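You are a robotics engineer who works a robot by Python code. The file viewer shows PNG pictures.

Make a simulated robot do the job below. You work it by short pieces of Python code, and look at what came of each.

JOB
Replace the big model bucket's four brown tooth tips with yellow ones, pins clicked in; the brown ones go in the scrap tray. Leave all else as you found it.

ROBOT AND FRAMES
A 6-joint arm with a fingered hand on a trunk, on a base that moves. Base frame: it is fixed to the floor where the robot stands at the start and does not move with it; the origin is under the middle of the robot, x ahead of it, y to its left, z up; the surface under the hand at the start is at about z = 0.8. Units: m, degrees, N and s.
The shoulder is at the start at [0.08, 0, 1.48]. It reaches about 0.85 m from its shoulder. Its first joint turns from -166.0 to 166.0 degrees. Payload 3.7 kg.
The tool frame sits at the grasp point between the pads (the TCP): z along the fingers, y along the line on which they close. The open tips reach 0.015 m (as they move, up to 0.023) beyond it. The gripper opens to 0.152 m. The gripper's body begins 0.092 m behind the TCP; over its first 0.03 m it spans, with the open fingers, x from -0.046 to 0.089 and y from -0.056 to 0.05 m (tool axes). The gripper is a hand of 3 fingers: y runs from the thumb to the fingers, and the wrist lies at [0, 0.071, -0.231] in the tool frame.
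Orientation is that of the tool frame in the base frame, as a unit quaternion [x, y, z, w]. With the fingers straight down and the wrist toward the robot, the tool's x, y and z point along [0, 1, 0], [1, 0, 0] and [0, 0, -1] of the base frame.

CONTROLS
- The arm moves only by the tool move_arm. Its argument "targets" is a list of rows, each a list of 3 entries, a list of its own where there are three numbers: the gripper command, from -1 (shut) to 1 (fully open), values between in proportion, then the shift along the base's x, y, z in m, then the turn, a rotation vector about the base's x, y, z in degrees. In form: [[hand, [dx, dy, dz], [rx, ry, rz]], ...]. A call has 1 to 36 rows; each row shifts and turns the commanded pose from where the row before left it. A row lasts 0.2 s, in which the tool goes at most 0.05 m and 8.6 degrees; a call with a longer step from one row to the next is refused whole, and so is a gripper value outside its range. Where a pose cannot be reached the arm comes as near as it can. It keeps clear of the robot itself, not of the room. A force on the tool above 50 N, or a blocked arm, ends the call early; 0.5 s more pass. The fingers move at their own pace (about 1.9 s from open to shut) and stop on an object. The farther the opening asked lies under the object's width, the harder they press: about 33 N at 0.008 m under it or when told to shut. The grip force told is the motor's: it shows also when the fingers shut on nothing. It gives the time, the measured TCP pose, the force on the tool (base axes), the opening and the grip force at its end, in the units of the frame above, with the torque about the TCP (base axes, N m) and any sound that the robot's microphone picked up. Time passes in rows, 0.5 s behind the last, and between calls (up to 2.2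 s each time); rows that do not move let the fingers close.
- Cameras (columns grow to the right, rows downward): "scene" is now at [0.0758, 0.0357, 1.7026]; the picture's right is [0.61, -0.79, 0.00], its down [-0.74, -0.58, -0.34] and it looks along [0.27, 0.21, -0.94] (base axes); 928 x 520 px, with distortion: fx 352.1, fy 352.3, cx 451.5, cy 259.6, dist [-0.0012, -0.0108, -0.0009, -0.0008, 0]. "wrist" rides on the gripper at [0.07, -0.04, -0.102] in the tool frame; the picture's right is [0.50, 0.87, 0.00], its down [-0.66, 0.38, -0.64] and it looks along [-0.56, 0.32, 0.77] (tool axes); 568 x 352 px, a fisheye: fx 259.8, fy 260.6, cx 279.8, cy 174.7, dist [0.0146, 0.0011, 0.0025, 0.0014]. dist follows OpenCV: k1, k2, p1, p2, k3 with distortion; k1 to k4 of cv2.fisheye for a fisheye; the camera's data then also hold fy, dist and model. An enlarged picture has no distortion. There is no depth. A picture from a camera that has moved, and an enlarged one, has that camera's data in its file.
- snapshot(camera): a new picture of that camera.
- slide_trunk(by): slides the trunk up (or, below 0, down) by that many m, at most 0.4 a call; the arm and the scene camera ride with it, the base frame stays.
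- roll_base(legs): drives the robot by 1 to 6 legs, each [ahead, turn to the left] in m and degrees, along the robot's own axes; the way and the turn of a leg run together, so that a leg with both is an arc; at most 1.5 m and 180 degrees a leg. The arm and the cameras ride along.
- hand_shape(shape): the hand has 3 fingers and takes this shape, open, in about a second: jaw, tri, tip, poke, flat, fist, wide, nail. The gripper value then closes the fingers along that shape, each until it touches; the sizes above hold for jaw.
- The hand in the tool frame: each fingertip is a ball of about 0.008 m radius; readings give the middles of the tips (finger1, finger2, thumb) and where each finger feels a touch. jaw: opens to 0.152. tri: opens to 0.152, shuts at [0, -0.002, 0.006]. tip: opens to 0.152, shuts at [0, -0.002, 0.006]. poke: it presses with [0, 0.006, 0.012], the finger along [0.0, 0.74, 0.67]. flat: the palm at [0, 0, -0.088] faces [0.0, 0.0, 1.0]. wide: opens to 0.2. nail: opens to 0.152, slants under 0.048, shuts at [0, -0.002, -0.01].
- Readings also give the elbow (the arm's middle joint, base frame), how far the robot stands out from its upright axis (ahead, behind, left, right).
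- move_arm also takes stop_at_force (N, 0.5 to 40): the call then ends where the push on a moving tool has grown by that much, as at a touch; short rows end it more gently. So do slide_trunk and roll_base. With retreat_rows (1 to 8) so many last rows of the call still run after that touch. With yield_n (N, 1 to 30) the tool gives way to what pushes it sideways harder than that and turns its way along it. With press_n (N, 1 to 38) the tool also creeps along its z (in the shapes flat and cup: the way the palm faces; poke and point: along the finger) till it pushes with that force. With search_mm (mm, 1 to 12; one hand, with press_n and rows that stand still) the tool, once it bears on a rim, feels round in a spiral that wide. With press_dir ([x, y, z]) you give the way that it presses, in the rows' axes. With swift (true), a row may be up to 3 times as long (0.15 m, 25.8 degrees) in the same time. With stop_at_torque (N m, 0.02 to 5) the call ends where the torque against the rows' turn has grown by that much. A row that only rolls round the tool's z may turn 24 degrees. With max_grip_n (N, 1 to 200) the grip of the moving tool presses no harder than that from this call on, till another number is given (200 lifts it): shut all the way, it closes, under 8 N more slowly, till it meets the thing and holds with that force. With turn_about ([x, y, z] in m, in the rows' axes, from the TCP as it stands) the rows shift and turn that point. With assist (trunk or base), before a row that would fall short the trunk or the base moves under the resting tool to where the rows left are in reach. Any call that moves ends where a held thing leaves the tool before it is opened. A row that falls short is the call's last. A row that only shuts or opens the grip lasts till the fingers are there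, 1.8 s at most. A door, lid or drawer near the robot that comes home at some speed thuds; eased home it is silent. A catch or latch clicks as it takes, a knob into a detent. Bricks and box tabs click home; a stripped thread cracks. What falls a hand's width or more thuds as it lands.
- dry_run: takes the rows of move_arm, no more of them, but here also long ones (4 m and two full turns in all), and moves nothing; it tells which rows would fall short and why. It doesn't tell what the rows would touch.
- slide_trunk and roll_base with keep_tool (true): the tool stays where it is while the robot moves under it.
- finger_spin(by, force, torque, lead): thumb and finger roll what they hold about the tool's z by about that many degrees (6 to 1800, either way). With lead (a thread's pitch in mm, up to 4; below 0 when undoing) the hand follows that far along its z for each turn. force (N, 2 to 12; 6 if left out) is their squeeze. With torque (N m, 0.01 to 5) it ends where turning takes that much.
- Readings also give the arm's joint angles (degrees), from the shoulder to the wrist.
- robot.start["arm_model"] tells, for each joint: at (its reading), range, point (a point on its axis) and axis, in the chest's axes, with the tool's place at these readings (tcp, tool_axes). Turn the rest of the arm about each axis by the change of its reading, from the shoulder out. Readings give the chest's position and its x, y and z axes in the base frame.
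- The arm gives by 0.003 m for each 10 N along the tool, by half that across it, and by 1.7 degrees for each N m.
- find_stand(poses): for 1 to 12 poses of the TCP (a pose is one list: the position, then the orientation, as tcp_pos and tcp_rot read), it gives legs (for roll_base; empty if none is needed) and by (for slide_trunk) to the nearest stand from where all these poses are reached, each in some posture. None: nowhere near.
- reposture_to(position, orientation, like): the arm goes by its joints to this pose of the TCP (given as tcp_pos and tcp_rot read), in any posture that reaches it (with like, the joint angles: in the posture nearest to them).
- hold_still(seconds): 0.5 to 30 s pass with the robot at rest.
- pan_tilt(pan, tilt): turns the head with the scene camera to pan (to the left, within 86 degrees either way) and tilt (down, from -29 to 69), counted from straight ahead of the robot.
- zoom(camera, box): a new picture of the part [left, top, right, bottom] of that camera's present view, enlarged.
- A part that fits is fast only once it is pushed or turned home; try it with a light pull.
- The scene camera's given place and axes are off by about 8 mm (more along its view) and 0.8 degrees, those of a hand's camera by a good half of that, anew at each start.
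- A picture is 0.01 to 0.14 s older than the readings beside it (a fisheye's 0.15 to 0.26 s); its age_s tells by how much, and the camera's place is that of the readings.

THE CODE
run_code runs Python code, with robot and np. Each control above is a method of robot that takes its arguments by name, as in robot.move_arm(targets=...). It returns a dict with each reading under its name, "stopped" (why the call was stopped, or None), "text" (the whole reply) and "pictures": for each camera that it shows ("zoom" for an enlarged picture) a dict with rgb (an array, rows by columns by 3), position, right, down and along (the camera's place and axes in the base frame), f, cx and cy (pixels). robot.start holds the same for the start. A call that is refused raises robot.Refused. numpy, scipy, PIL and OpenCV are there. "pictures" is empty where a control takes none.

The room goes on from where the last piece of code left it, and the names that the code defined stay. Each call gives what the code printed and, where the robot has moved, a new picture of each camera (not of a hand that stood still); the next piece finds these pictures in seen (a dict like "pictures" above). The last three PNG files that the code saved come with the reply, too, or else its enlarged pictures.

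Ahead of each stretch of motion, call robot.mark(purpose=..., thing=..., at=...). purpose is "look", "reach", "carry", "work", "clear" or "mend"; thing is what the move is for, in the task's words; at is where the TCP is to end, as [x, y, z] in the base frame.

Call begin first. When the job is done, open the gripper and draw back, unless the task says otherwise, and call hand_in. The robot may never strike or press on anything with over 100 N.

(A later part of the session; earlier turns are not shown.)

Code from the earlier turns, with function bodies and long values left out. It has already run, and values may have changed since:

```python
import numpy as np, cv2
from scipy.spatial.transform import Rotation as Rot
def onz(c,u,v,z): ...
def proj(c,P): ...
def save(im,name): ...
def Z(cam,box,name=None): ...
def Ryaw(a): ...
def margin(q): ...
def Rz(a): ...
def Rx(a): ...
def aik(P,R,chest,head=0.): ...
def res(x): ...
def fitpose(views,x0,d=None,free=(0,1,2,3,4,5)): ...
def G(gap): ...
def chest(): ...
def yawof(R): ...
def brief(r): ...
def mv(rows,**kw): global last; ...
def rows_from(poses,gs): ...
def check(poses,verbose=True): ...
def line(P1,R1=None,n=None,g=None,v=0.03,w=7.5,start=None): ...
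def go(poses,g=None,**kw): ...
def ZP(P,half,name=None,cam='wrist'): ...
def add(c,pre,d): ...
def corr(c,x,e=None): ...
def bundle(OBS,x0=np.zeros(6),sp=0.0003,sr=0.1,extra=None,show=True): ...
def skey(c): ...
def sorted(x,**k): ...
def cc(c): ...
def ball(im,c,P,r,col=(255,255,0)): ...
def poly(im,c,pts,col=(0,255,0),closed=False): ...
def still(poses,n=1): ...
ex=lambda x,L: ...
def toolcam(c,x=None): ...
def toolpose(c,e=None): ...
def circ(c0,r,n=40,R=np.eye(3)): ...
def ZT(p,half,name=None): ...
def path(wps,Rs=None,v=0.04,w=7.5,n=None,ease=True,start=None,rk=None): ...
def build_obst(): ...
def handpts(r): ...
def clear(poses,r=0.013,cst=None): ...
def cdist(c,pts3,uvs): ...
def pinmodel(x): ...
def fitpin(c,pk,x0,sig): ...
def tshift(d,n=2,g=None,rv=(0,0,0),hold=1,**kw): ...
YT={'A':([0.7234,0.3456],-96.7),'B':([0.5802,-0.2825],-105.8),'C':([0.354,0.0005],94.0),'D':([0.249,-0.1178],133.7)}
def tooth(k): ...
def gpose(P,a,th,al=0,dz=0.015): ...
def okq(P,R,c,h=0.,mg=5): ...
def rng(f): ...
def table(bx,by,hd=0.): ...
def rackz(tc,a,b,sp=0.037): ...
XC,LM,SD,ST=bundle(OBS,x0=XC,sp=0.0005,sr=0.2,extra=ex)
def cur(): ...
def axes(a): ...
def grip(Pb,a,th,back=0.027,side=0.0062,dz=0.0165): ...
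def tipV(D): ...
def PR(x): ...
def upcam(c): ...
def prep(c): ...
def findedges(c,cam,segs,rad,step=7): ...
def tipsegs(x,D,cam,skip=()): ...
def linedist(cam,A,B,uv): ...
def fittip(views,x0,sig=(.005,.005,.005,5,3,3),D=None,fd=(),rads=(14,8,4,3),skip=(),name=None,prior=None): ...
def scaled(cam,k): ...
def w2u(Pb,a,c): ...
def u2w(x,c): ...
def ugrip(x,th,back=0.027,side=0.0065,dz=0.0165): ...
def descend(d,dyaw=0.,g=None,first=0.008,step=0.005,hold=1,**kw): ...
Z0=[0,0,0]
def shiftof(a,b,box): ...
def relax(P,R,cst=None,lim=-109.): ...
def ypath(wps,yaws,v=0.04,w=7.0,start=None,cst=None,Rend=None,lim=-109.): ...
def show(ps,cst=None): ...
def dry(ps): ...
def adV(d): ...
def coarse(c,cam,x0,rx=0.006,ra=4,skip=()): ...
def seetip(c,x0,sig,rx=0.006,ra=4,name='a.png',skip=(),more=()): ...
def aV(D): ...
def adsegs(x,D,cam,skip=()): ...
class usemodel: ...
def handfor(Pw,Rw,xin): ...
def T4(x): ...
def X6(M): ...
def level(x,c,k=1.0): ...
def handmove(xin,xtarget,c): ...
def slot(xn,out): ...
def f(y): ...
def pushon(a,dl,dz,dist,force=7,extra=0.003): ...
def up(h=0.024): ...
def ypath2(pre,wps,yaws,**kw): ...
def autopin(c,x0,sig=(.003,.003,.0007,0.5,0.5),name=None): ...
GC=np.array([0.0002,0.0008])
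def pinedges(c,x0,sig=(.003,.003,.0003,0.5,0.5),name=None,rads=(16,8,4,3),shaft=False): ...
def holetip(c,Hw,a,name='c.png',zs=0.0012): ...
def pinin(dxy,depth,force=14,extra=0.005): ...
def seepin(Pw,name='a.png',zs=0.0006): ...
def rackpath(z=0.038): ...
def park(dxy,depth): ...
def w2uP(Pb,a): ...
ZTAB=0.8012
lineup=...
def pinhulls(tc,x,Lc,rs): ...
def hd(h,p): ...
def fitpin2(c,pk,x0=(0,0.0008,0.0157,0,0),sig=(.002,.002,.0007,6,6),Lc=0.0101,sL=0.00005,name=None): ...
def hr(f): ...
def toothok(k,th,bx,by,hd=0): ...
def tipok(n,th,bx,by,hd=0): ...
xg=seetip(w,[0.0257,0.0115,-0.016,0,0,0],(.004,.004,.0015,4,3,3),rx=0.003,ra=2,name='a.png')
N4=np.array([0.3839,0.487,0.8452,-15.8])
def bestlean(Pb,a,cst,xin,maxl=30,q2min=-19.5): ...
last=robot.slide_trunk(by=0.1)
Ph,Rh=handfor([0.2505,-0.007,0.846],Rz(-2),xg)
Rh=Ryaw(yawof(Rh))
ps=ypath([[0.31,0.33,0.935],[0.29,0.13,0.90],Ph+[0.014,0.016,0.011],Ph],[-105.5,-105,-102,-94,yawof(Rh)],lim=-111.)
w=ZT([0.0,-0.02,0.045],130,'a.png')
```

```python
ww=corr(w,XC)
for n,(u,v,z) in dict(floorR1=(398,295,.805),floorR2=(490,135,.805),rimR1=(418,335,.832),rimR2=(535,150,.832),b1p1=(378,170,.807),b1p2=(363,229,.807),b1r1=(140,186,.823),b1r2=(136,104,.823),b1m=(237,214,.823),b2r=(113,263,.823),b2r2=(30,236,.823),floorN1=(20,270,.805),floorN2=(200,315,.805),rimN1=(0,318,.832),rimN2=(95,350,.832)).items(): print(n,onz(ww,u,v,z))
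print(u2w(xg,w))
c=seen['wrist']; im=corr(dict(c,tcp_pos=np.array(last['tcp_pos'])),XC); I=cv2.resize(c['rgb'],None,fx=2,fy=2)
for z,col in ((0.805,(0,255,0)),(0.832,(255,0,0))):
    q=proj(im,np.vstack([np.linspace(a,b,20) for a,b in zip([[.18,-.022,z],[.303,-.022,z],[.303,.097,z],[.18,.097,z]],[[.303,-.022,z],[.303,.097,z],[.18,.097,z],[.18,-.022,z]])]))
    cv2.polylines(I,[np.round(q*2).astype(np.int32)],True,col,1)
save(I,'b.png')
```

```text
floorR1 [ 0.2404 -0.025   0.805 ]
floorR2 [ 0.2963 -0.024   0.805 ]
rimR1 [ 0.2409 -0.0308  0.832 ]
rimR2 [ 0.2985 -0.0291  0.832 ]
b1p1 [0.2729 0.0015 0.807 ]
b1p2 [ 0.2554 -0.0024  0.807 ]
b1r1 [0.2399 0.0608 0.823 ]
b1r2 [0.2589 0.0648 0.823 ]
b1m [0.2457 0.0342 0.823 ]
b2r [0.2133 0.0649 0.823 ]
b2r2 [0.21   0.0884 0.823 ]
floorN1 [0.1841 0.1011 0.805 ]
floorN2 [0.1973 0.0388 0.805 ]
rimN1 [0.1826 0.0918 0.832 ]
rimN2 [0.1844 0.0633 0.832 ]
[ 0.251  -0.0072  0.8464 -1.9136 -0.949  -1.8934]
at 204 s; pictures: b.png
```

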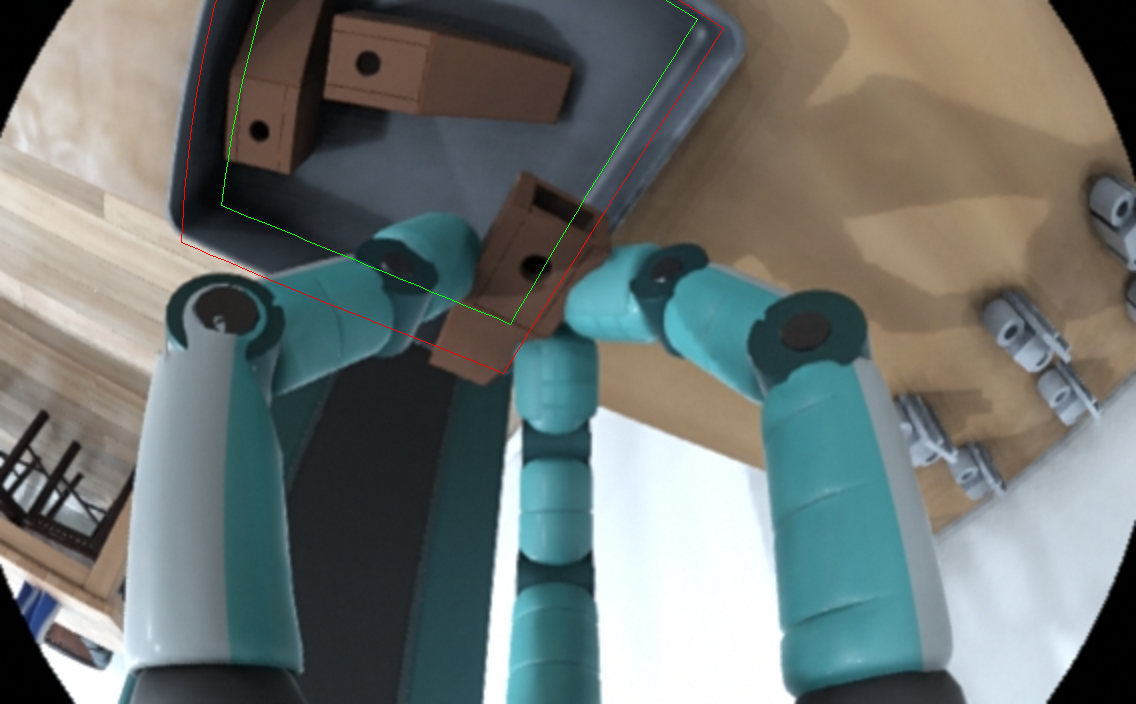

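```python
mv([[-1,[0.0005,-0.004,-0.005],Z0],[-1,[0,0,-0.004],Z0],[-1,[0,0,-0.003],Z0]],stop_at_force=3)
robot.mark(purpose='clear',thing='brown tip of tooth 4',at=[0.227,-0.021,0.851])
mv([[G(0.036),Z0,Z0],[G(0.046),Z0,Z0],[G(0.048),Z0,Z0]],max_grip_n=200)
w=ZT([0.0,-0.02,0.035],130,'a.png')
Bw=np.array(YT['B'][0]+[ZTAB])+[-0.005,-0.005,0]
PgB,RgB=grip(Bw,-105.8,0,0.0255,0.0095,0.0166); hov=PgB+[0,0,0.034+0.1]
ps=ypath([[0.24,-0.025,0.885],[0.33,-0.10,0.925],[0.47,-0.20,0.955],hov],[-92,-98,-125,-165,-195.8])
show(ps); clear(ps[2:],0.034); dry(ps)
```

```text
t 205.5 P [0.2274, -0.0238, 0.8493] yaw -92.18 z [ 0.004  0.004 -1.   ] F [-1.0, 0.3, -0.3] T [-0.01, 0.0, 0.03] gap 0.0303 ff 18.0 stop: None
   tips [[0.0091, 0.0052, 0.0028], [-0.0083, 0.0041, 0.0014], [-0.0003, -0.0276, 0.0059]] q [32.9, -20.4, 0.0, 106.0, 35.2, -105.6, 62.8] chest [-0.0002, -0.0, 1.4676]
   > touch: [[0.0087, 0.0003, 0.0063], [-0.01, 0.0007, 0.0051], [0.0001, -0.0231, 0.0052]]
   > joints allow a turn about the tool's z of: [10.0, -20.0]
t 207.2 P [0.2272, -0.0237, 0.8495] yaw -92.18 z [ 0.002  0.004 -1.   ] F [-0.3, 0.0, 0.4] T [0.01, 0.0, 0.04] gap 0.047 ff 0.0 stop: None
   tips [[0.0277, 0.016, 0.0061], [-0.0279, 0.016, 0.0061], [0.0, -0.0323, 0.0062]] q [32.9, -20.4, 0.0, 106.1, 35.2, -105.6, 62.9] chest [-0.0002, -0.0, 1.4676]
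   > mean force: [-0.14, -0.1, -0.07]
   > joints allow a turn about the tool's z of: [10.0, -20.0]
[ 0.2254 -0.0227  0.8507] yaw -92 tilt 0 [  33.  -21.  106.   35. -106.   63.]
[ 0.2298 -0.0231  0.8639] yaw -94 tilt 0 [  33.  -21.  109.   36. -107.   66.]
[ 0.2443 -0.0263  0.8891] yaw -100 tilt 0 [  32.  -20.  114.   39. -108.   75.]
[ 0.2693 -0.0434  0.905 ] yaw -107 tilt 0 [  33.  -16.  115.   40. -107.   83.]
[ 0.2965 -0.0694  0.9152] yaw -115 tilt 0 [  36.  -12.  113.   41. -106.   90.]
[ 0.3241 -0.0952  0.9233] yaw -123 tilt 0 [  37.   -7.  111.   41. -103.   96.]
[ 0.3514 -0.1164  0.9314] yaw -131 tilt 0 [ 37.  -2. 108.  41. -99. 103.]
[ 0.3792 -0.1372  0.9396] yaw -139 tilt 0 [ 37.   2. 105.  39. -95. 110.]
[ 0.4072 -0.1575  0.9468] yaw -147 tilt nan [ 36.   6. 101.  37. -91. 117.]
[ 0.4352 -0.177   0.9522] yaw -155 tilt 0 [ 35.  11.  97.  34. -86. 124.]
[ 0.4628 -0.1954  0.9549] yaw -163 tilt 0 [ 34.  15.  91.  31. -80. 130.]
[ 0.4898 -0.2125  0.955 ] yaw -171 tilt nan [ 33.  19.  85.  27. -74. 137.]
[ 0.5166 -0.2287  0.9547] yaw -179 tilt nan [ 32.  24.  78.  22. -68. 144.]
[ 0.543  -0.244   0.9539] yaw 173 tilt 0 [ 31.  29.  69.  18. -61. 152.]
[ 0.5639 -0.2555  0.9526] yaw 167 tilt 0 [ 30.  33.  61.  13. -56. 159.]
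[ 0.573  -0.2604  0.9518] yaw 164 tilt nan [ 30.  35.  56.  11. -53. 163.]
clearance (np.float64(0.0837), 5, 24, array([ 0.405, -0.115,  0.935]), array([ 0.423, -0.122,  0.842]))
dry: every row is in reach
at 207 s; pictures: scene, wrist, a.png
```

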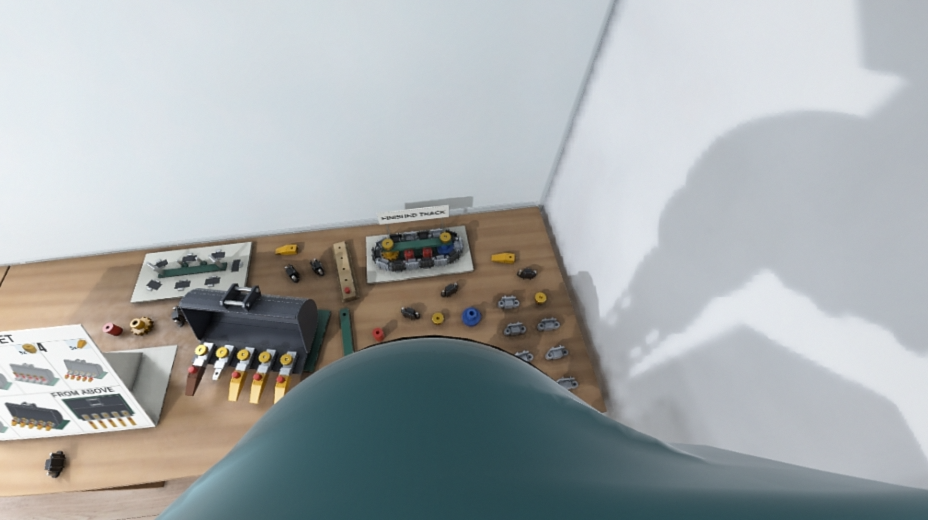

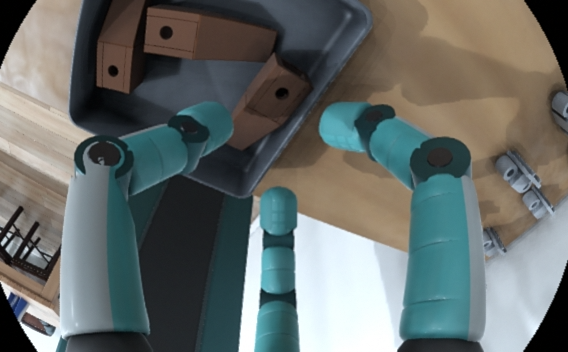

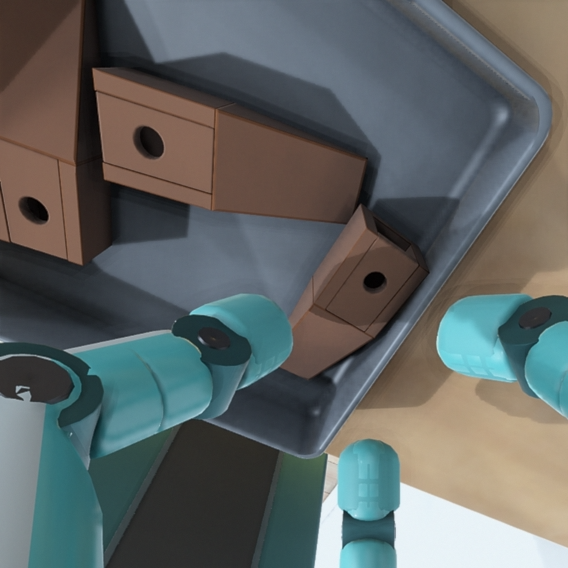

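```python
xb=seetip(w,w2uP([0.254,-0.011,0.805],-12)+[0,0,0,0,0.8,0],(.004,.004,.001,6,2,2),rx=0.008,ra=8,name='b.png'); print('brown4',u2w(xb,w))
robot.mark(purpose='reach',thing='spare yellow tip',at=[float(v) for v in PgB])
go(ps,[G(0.048)]*3+[G(0.052)]*(len(ps)-4))
last=robot.slide_trunk(by=-0.1); brief(last)
P,R=cur(); print(P); w=ZT(R.T@(Bw-axes(-105.8)[0]*0.028+[0,0,0.01]-P),80)
x=seetip(w,w2uP(Bw,-105.8)+[0,0,0,0,0.8,0],(.006,.006,.0012,4,0.7,0.7),rx=0.012,ra=6,name='a.png'); print(u2w(x,w))
print(ugrip(x,0,0.0255,0.0095,0.0166))
```

```text
tip mm [ 32.38   8.7  -45.98] yaw,pitch,roll [-6.44  0.14  2.23] sd [0.32 0.32 0.7 ] [0.5  0.66 0.8 ] n 113 rms 0.67 {}
brown4 [ 0.2582 -0.0146  0.8051 -8.6958  0.0342  2.3633]
t 210.7 P [0.5756, -0.2601, 0.9507] yaw 164.22 z [-0.004 -0.001 -1.   ] F [-0.8, 0.7, 0.3] T [-0.02, 0.03, 0.0] gap 0.0512 ff 0.1 stop: None
   tips [[0.0304, 0.0173, 0.0058], [-0.03, 0.0164, 0.0054], [0.0002, -0.0339, 0.006]] q [29.2, 36.1, 0.0, 55.0, 10.6, -52.6, 163.0] chest [-0.0002, -0.0001, 1.4676]
   > joints allow a turn about the tool's z of: [0.0, -50.0]
t 212.4 P [0.5759, -0.2588, 0.8517] yaw 164.31 z [-0.004 -0.001 -1.   ] F [-0.2, 0.0, 0.5] T [0.02, 0.02, -0.01] gap 0.0512 ff 0.0 stop: None
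   tips [[0.0304, 0.0173, 0.0058], [-0.03, 0.0164, 0.0054], [0.0002, -0.0339, 0.006]] q [29.2, 35.9, 0.0, 55.3, 10.7, -52.6, 162.8] chest [0.0, 0.0003, 1.3678]
[ 0.5746 -0.2585  0.852 ]
tip mm [ 23.18   9.68 -50.18] yaw,pitch,roll [0.06 0.1  0.31] sd [0.15 0.1  0.34] [0.14 0.21 0.25] n 229 rms 0.41 {}
[   0.5779   -0.2835    0.8013 -105.7187   -0.0984    0.2029]
(array([-0.0023, -0.0002,  0.0336]), np.float64(0.06416661506875698))
at 212 s; pictures: scene, wrist, b.png, a.png
```

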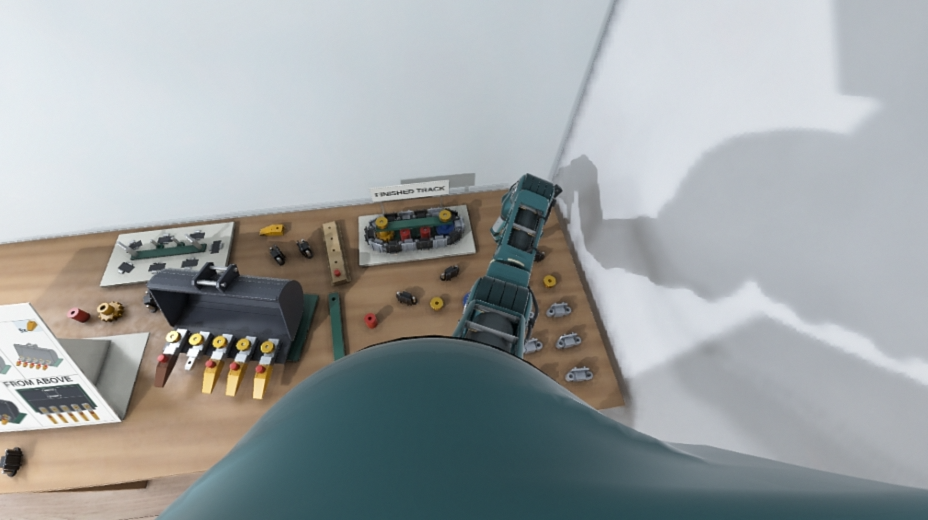

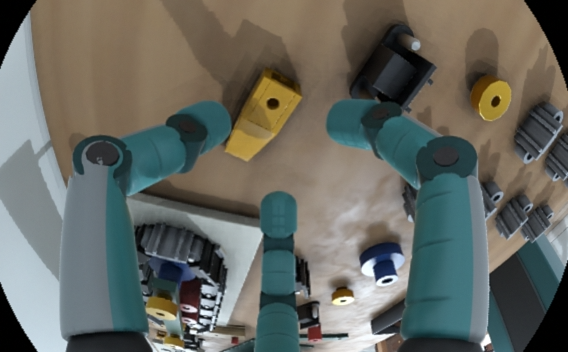

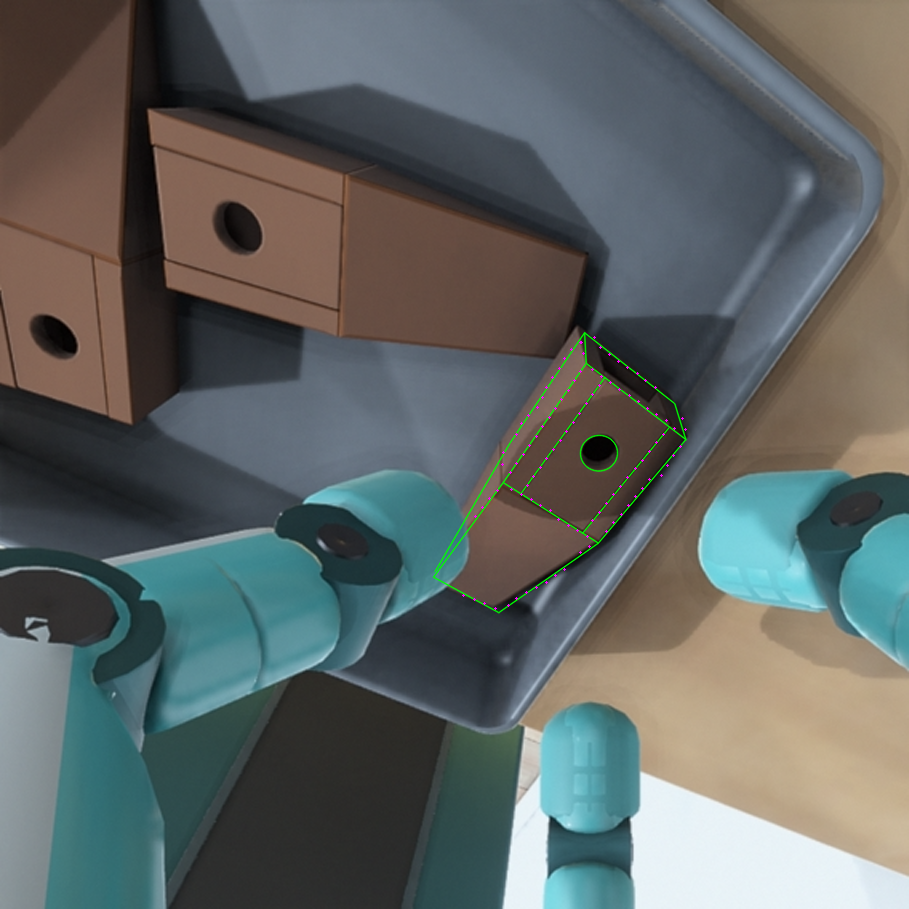

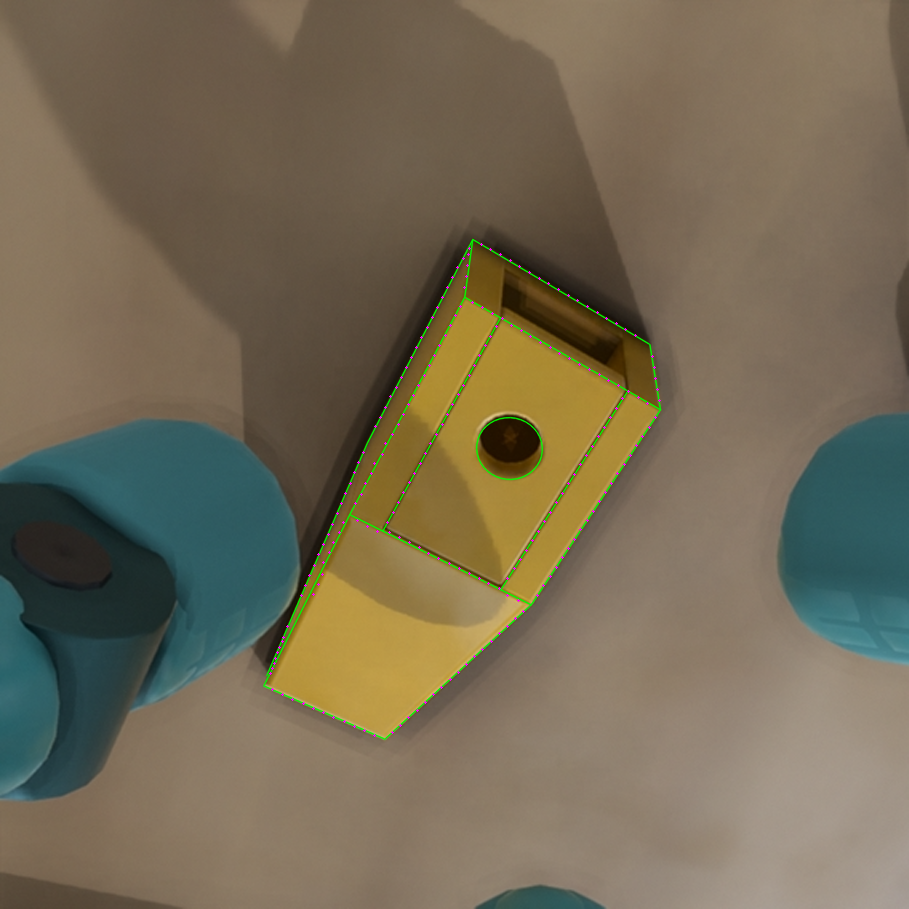

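```python
wl=Z('wrist',[320,10,450,140],'a.png'); tc=toolcam(wl)
c=robot.snapshot(camera='wrist')['pictures']['wrist']; tc0=toolcam(c)
for u,v,z in [(352,92,0.05),(358,75,0.05),(365,66,0.035),(385,100,0.035),(412,108,0.028),(392,28,0.05)]: print((u,v),(onz(tc0,u,v,z)*1000).round(1))
```

```text
(352, 92) [36.6 31.1 50. ]
(358, 75) [47.5 27.4 50. ]
(365, 66) [55.6 21.1 35. ]
(385, 100) [46.8 43.7 35. ]
(412, 108) [53.8 56.7 28. ]
(392, 28) [82.6 26.5 50. ]
at 212 s; pictures: a.png
```

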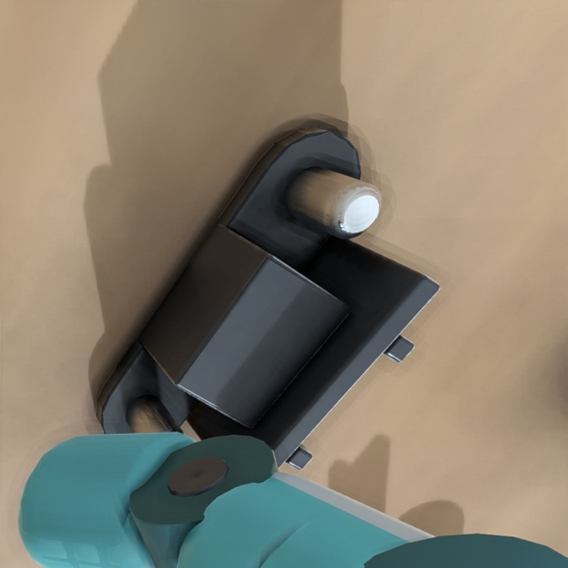

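```python
d,dy=ugrip(x,0,0.0255,0.0095,0.0168); d=d-np.r_[GC,0]
descend(d,0,g=G(0.048),first=0.008,step=0.006,stop_at_force=3,hold=0)
if last['stopped'] is None:
    mv([[-1,Z0,Z0]]*5,max_grip_n=18)
w=ZT([0.008,-0.009,0.008],72)
xg=seetip(w,[0.0257,0.0097,-0.016,0,0,0],(.004,.004,.0015,4,3,3),rx=0.003,ra=3,name='a.png'); print(u2w(xg,w))
```

```text
t 214.3 P [0.5763, -0.2571, 0.8173] yaw 164.31 z [-0.004 -0.001 -1.   ] F [0.0, 0.8, -0.1] T [-0.01, -0.02, -0.01] gap 0.048 ff 0.0 stop: None
   tips [[0.0266, 0.0163, 0.0057], [-0.0278, 0.0157, 0.0054], [0.0002, -0.0329, 0.0069]] q [28.9, 37.9, 0.0, 44.1, 12.1, -43.6, 160.8] chest [0.0002, 0.0002, 1.3679]
   > joints allow a turn about the tool's z of: [0.0, -30.0]
t 216.8 P [0.5762, -0.2572, 0.8177] yaw 164.31 z [-0.003  0.    -1.   ] F [-0.7, -0.1, 1.8] T [0.03, -0.04, 0.01] gap 0.0291 ff 18.3 stop: None
   tips [[0.0109, 0.007, 0.0028], [-0.0117, 0.0069, 0.0014], [0.0004, -0.0255, 0.0068]] q [29.0, 37.9, 0.0, 44.2, 12.2, -43.6, 160.8] chest [0.0, 0.0002, 1.3678]
   > mean force: [-0.15, 0.13, 0.48]
   > touch: [[0.0105, 0.0008, 0.0042], [-0.0123, 0.0022, 0.0073], [-0.0001, -0.0204, 0.0066]]
   > joints allow a turn about the tool's z of: [0.0, -30.0]
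tip mm [ 26.01  10.85 -17.35] yaw,pitch,roll [3.68 0.28 0.3 ] sd [0.11 0.07 0.22] [0.1  0.15 0.19] n 241 rms 0.54 {}
[   0.5811   -0.285     0.8022 -102.03      0.0748    0.2154]
at 217 s; pictures: scene, wrist, a.png
```

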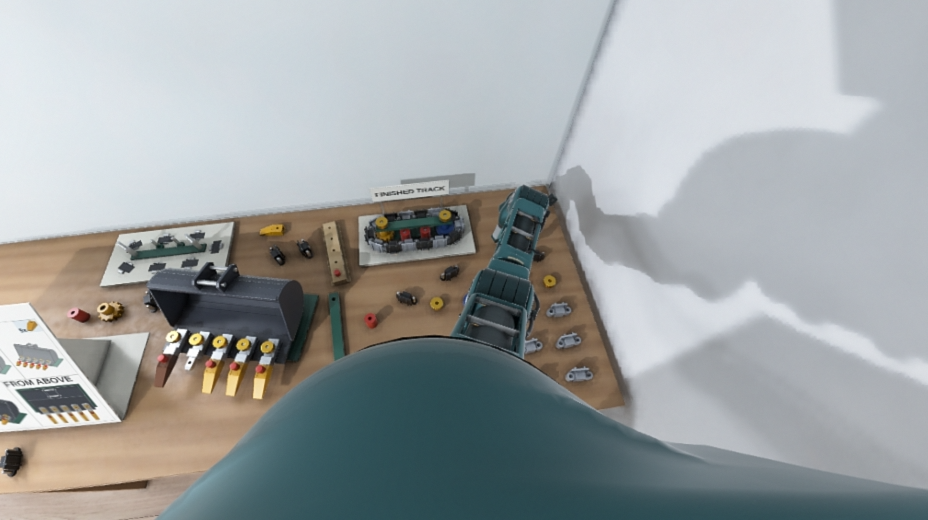

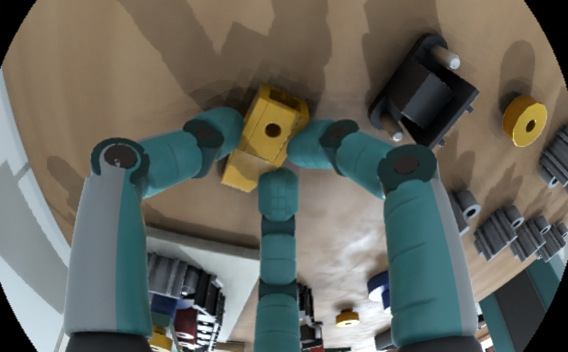

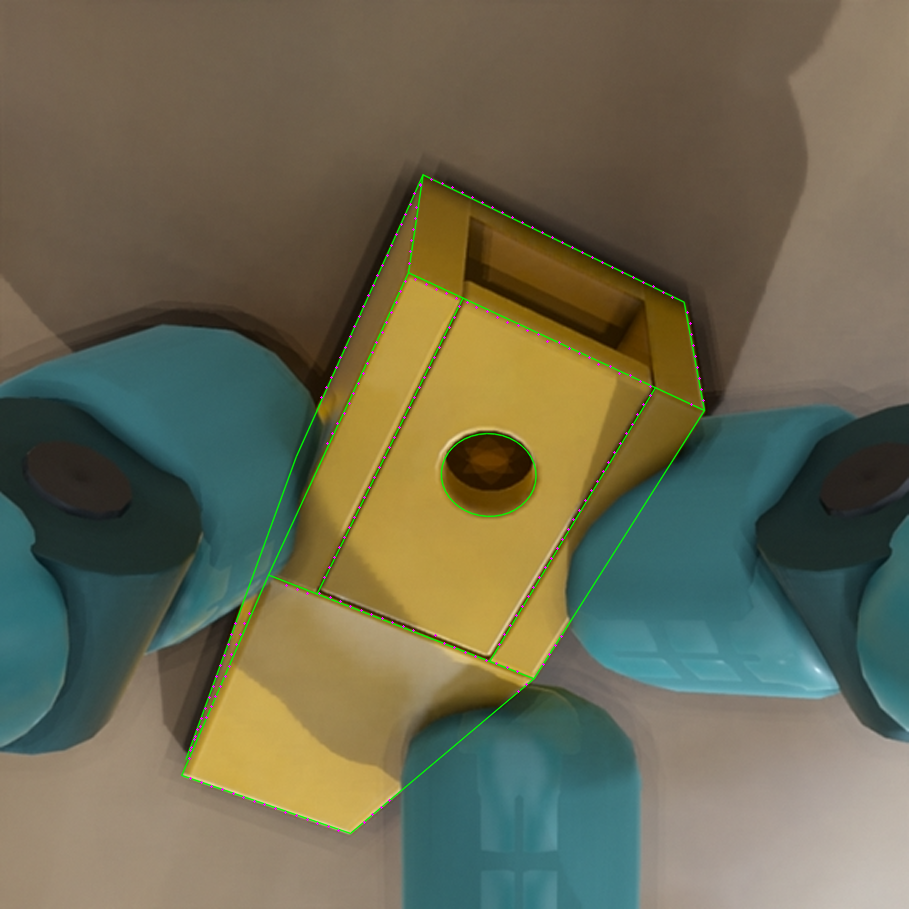

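```python
u4,l4=axes(N4[3])
xin=xg+[0,-0.0005,0.0008,0,0,0]; xin[4:]=[0,-0.5]
Ph,Rh=handfor(N4[:3]-u4*0.036-[0,0,0.0088],Rz(N4[3]),xin); print(Ph,yawof(Rh))
P,R=cur()
ps=ypath([P+[0,0,0.028],[0.55,-0.22,0.895],[0.39,0.05,0.91],[0.315,0.29,0.905],[0.316,0.45,0.899],Ph+[0,-0.002,0.022],Ph],[-195.7,-195.7,-188,-145,-110,-106,-108.5,yawof(Rh)],Rend=Rh)
show(ps); clear(ps[3:],0.02); dry(ps)
```

```text
[0.3212 0.4956 0.8529] -109.47530625061232
[ 0.5761 -0.2569  0.8191] yaw 164 tilt 0 [ 29.  37.  45.  12. -44. 161.]
[ 0.5761 -0.2569  0.8326] yaw 164 tilt 0 [ 29.  36.  50.  11. -48. 162.]
[ 0.5732 -0.253   0.8626] yaw 165 tilt 0 [ 29.  34.  60.  11. -56. 163.]
[ 0.5576 -0.231   0.8897] yaw 170 tilt 0 [ 28.  30.  74.  12. -66. 161.]
[ 0.5366 -0.2001  0.898 ] yaw 176 tilt 0 [ 27.  25.  85.  15. -73. 158.]
[ 0.5151 -0.1682  0.9017] yaw -179 tilt 0 [ 25.  20.  94.  17. -77. 156.]
[ 0.4938 -0.1361  0.9044] yaw -174 tilt 0 [ 23.  15. 102.  18. -81. 154.]
[ 0.473  -0.1036  0.9064] yaw -168 tilt 0 [ 20.  11. 108.  20. -84. 153.]
[ 0.4527 -0.0708  0.9079] yaw -163 tilt 0 [ 17.   7. 114.  21. -86. 152.]
[ 0.4332 -0.0374  0.9089] yaw -158 tilt 0 [ 12.   3. 119.  21. -88. 152.]
[ 0.4149 -0.0034  0.9096] yaw -153 tilt 0 [  7.   0. 123.  21. -88. 152.]
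[0.3981 0.0313 0.91  ] yaw -148 tilt 0 [  1.  -2. 126.  21. -89. 153.]
[0.3829 0.0669 0.91  ] yaw -142 tilt nan [ -5.  -4. 128.  20. -88. 154.]
[0.3676 0.1023 0.9096] yaw -136 tilt nan [-13.  -5. 129.  19. -88. 154.]
[0.3525 0.1379 0.909 ] yaw -130 tilt 0 [-20.  -5. 129.  19. -88. 155.]
[0.3386 0.1739 0.9082] yaw -123 tilt 0 [-28.  -4. 127.  18. -87. 156.]
[0.3268 0.2107 0.9072] yaw -118 tilt 0 [-35.  -2. 125.  17. -86. 157.]
[0.3185 0.2484 0.9062] yaw -113 tilt 0 [-41.   1. 121.  16. -85. 158.]
[0.315  0.2868 0.9051] yaw -110 tilt 0 [-46.   5. 116.  15. -84. 160.]
[0.315  0.3254 0.9042] yaw -109 tilt 0 [-51.   9. 110.  13. -81. 162.]
[0.3152 0.3641 0.9033] yaw -107 tilt 0 [-54.  14. 103.  12. -79. 163.]
[0.3154 0.4027 0.902 ] yaw -106 tilt 0 [-57.  19.  95.  11. -75. 165.]
[0.3159 0.4412 0.8997] yaw -106 tilt 0 [-60.  24.  86.  10. -71. 166.]
[0.3189 0.4781 0.8899] yaw -107 tilt 0 [-62.  30.  74.   8. -64. 168.]
[0.3212 0.4949 0.8664] yaw -109 tilt 0 [-63.  33.  64.   6. -57. 170.]
[0.3212 0.4956 0.8529] yaw -109 tilt 0 [-63.  33.  61.   6. -54. 171.]
clearance (np.float64(0.0449), 17, 36, array([0.398, 0.382, 1.011]), array([0.464, 0.372, 0.992]))
dry: every row is in reach
at 217 s; pictures: scene, wrist
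```

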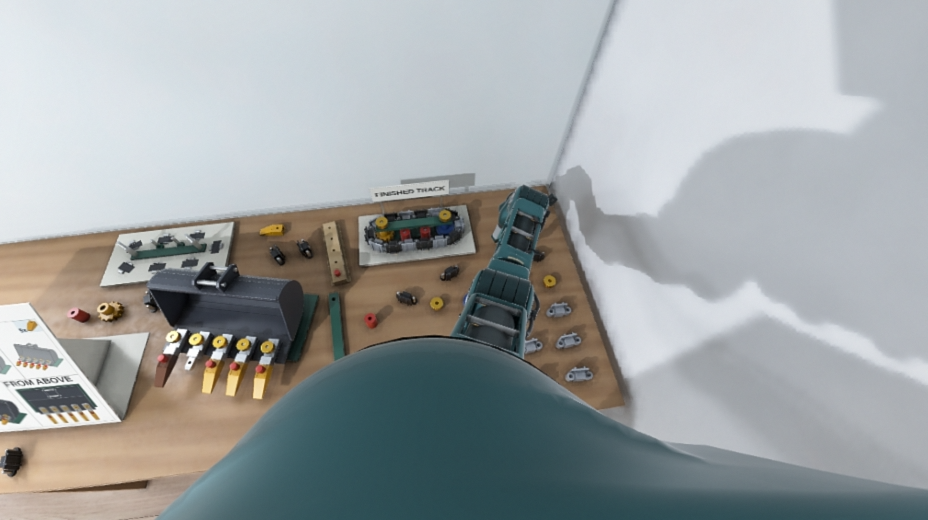

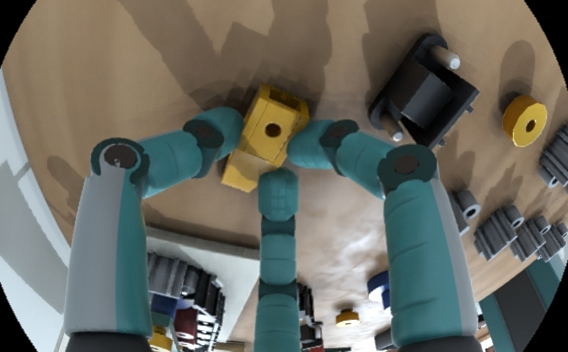

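```python
Ph,Rh=handfor(N4[:3]-u4*0.034-[0,0,0.0088],Rz(N4[3]+0.8),xin)
ps=ypath([P+[0,0,0.028],[0.55,-0.22,0.895],[0.39,0.05,0.91],[0.315,0.29,0.905],[0.318,0.45,0.899],Ph+[0,-0.002,0.022],Ph],[-195.7,-195.7,-188,-145,-110,-106,-108,yawof(Rh)],Rend=Rh)
if dry(ps):
    robot.mark(purpose='carry',thing='yellow tip for tooth 4',at=[float(v) for v in Ph+u4*0.034])
    go(still(ps,3))
    xg,xn,rel,wn=lineup(xin,N4)
```

```text
dry: every row is in reach
t 222.9 P [0.3236, 0.4949, 0.8513] yaw -108.76 z [ 0.002  0.014 -1.   ] F [-0.4, 0.6, -0.2] T [-0.01, -0.02, 0.01] gap 0.0293 ff 17.9 stop: None
   tips [[0.0118, 0.0073, 0.0028], [-0.0127, 0.0072, 0.0034], [0.0, -0.0261, 0.0058]] q [-62.4, 33.0, 0.0, 60.5, 7.3, -53.3, 168.9] chest [0.0001, 0.0004, 1.3679]
   > mean force: [-0.2, -0.15, -0.74]
   > touch: [[0.0109, 0.0014, 0.0031], [-0.0118, 0.0028, 0.0083], [0.0005, -0.0203, 0.0061]]
   > joints allow a turn about the tool's z of: [0.0, -60.0]
tip mm [ 26.64  11.01 -16.65] yaw,pitch,roll [ 4.03 -2.04  1.17] sd [0.1  0.06 0.19] [0.09 0.12 0.18] n 245 rms 0.42 {}
tip mm [60.25 10.9  -6.12] yaw,pitch,roll [ 2.79 -0.13 -0.75] sd [0.03 0.05 0.14] [0.14 0.3  0.22] n 236 rms 0.52 {}
nose world [  0.3832   0.4854   0.8465 -15.8931  -0.0869   0.0542] 
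tip in nose frame [-33.58   1.88 -10.43] [ 1.21 -1.93  1.92]
at 223 s; pictures: scene, wrist, a.png, b.png
```

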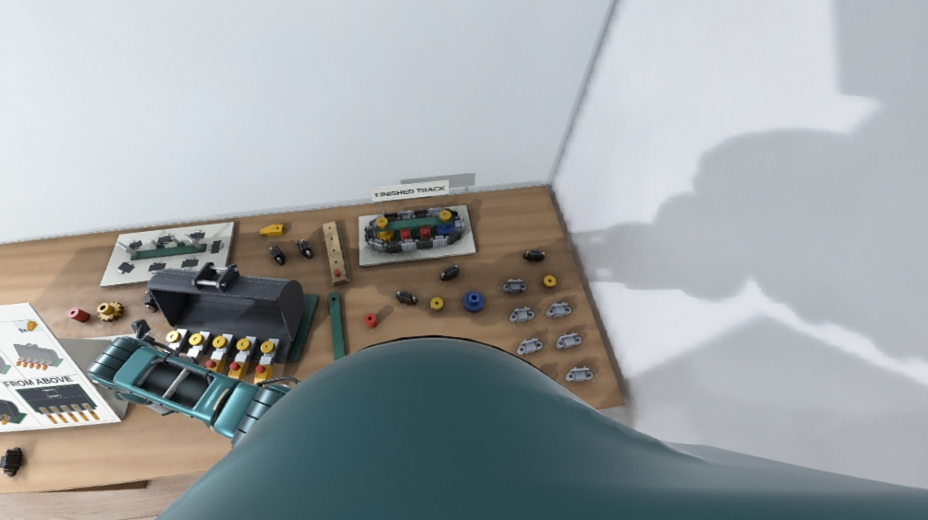

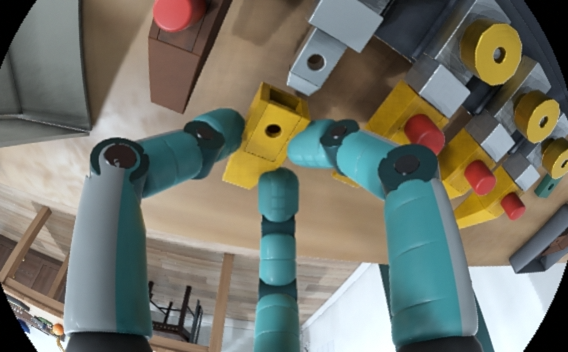

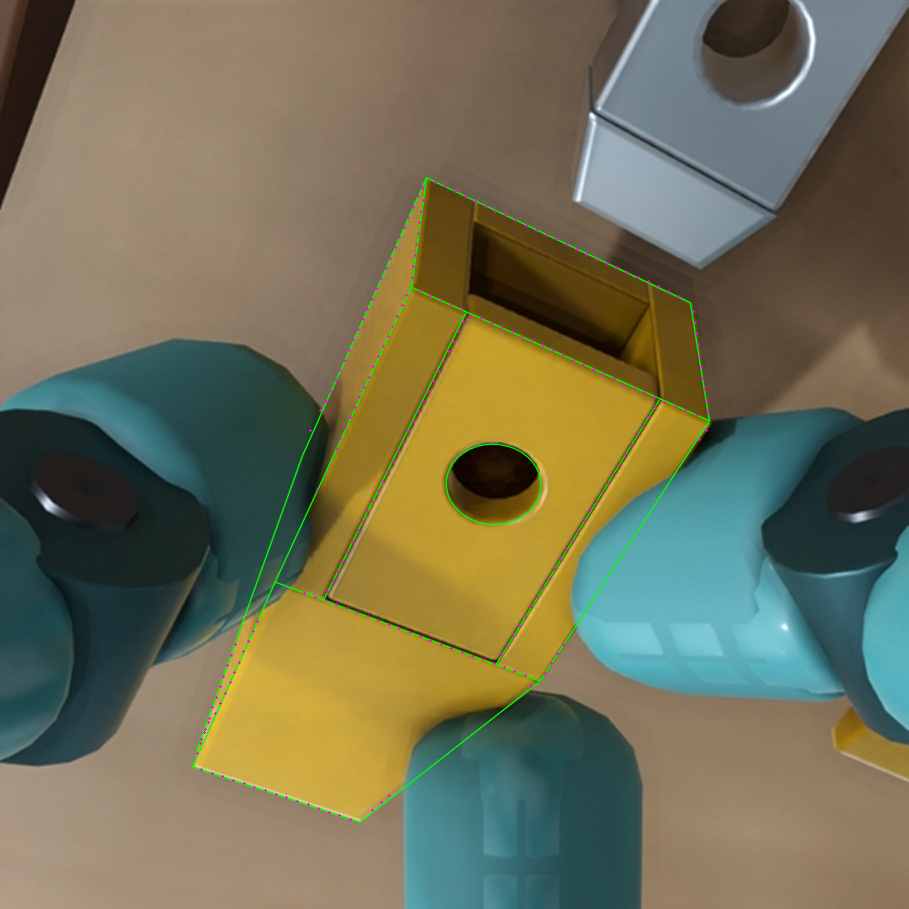

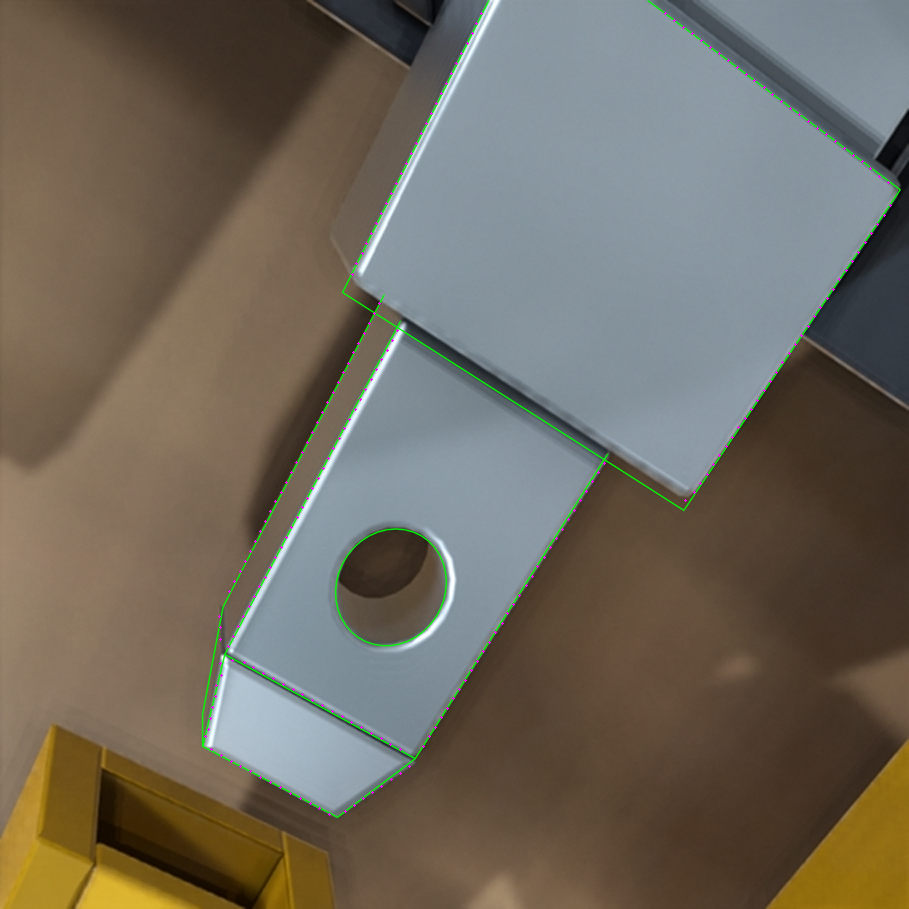

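```python
xt=X6(T4(xn)@T4(np.array([-0.0305,0,-0.0089,0.3,-0.3,0.3])))
D,rv=handmove(xg,xt,wn); print(D*1000,rv)
P,R=cur(); R2=Rot.from_rotvec(rv,degrees=True).as_matrix()@R; c,h=chest(); print(aik(P,R,c,h)[0],aik(P+D,R2,c,h)[0])
rows=[[-1,list(map(float,D/2)),list(map(float,rv/2))]]*2+[[-1,Z0,Z0]]*2
t=robot.dry_run(targets=rows)['text'].split('\n')[0]; print(t)
if t.startswith('every'):
    mv(rows); xg,xn,rel,wn=lineup(xg,N4)
```

```text
[ 3.0129 -1.8442  2.5614] [-1.1389  1.9981 -0.9423]
[-62.7322  32.7352  60.994    7.0607 -53.4527 169.3209] [-61.854   34.3438  59.0562   8.0408 -55.0283 169.7537]
every row is in reach
t 224.2 P [0.3289, 0.4917, 0.854] yaw -109.68 z [-0.034 -0.01  -0.999] F [0.8, 0.3, 0.2] T [0.02, 0.01, 0.02] gap 0.0291 ff 17.6 stop: None
   tips [[0.0118, 0.0073, 0.0028], [-0.0127, 0.0072, 0.0034], [0.0, -0.0261, 0.0058]] q [-61.6, 34.9, 0.0, 58.0, 8.2, -54.9, 169.4] chest [0.0002, 0.0006, 1.3678]
   > mean force: [-0.02, -0.05, -0.55]
   > touch: [[0.0114, 0.0011, 0.0029], [-0.0117, 0.0015, 0.0091], [0.0004, -0.0207, 0.0067]]
   > joints allow a turn about the tool's z of: [0.0, -60.0]
tip mm [ 26.57  11.   -16.77] yaw,pitch,roll [ 4.04 -1.93  1.18] sd [0.11 0.07 0.2 ] [0.1  0.12 0.18] n 244 rms 0.45 {}
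tip mm [56.17 12.8  -6.81] yaw,pitch,roll [ 3.83 -1.63  1.06] sd [0.04 0.05 0.15] [0.12 0.26 0.24] n 229 rms 0.51 {}
nose world [  0.3834   0.4856   0.8464 -15.8486   0.0122  -0.0635] 
tip in nose frame [-29.92   0.01  -9.12] [ 0.22 -0.3   0.13]
at 224 s; pictures: scene, wrist, a.png, b.png
```

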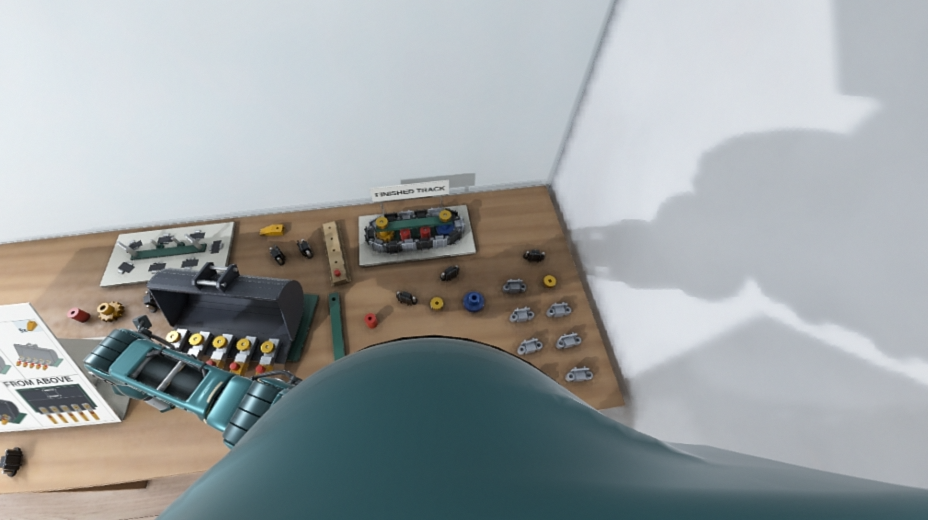

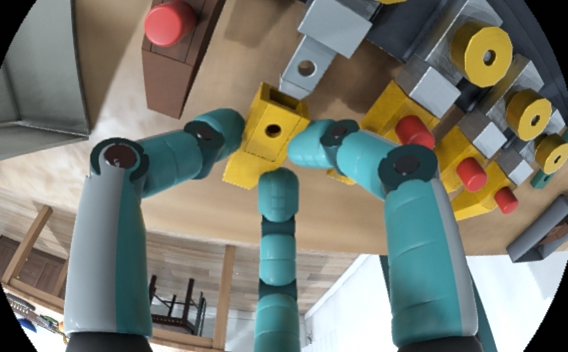

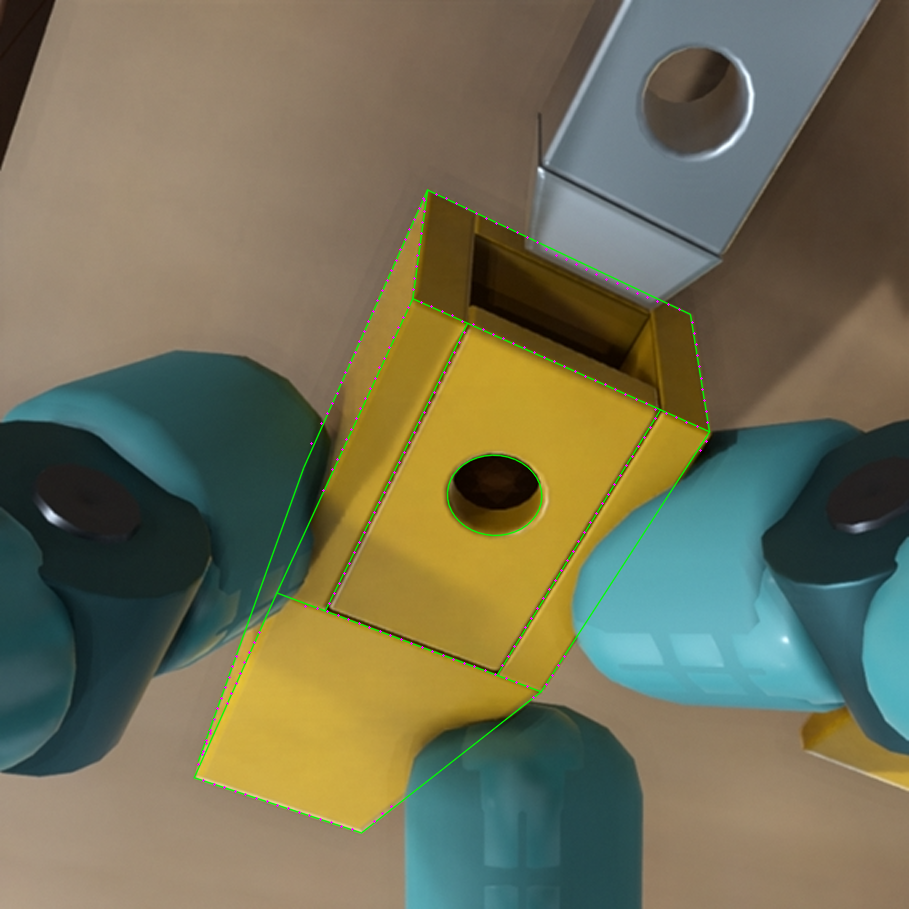

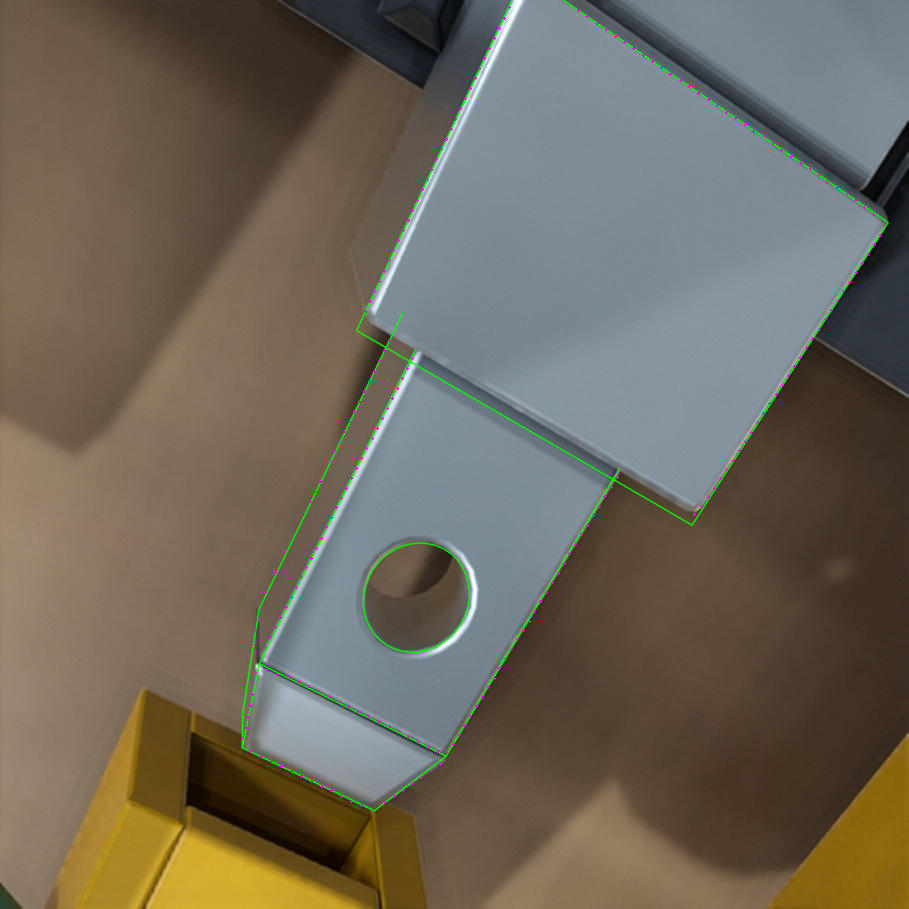

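```python
robot.mark(purpose='work',thing='yellow tip for tooth 4',at=[0.357,0.484,0.855])
N4=np.array([0.3834,0.4856,0.8464,-15.8])
pushon(-15.75,0,0.0002,0.0300,force=7,extra=0.004)
w=ZT([0.014,-0.010,0.004],60,'a.png')
```

```text
t 226.9 P [0.3567, 0.4841, 0.8531] yaw -109.68 z [-0.038 -0.01  -0.999] F [-3.6, 2.0, 0.1] T [0.06, 0.06, 0.01] gap 0.0293 ff 18.2 stop: None
   tips [[0.0118, 0.0073, 0.0028], [-0.0127, 0.0072, 0.0034], [0.0, -0.0261, 0.0058]] q [-57.9, 36.9, 0.0, 54.3, 11.4, -53.9, 164.6] chest [-0.0009, 0.0005, 1.368]
   > touch: [[0.0107, 0.0015, 0.0042], [-0.0116, 0.0022, 0.0089], [-0.0003, -0.0207, 0.0059]]
   > joints allow a turn about the tool's z of: [0.0, -50.0]
at 227 s; pictures: scene, wrist, a.png
```

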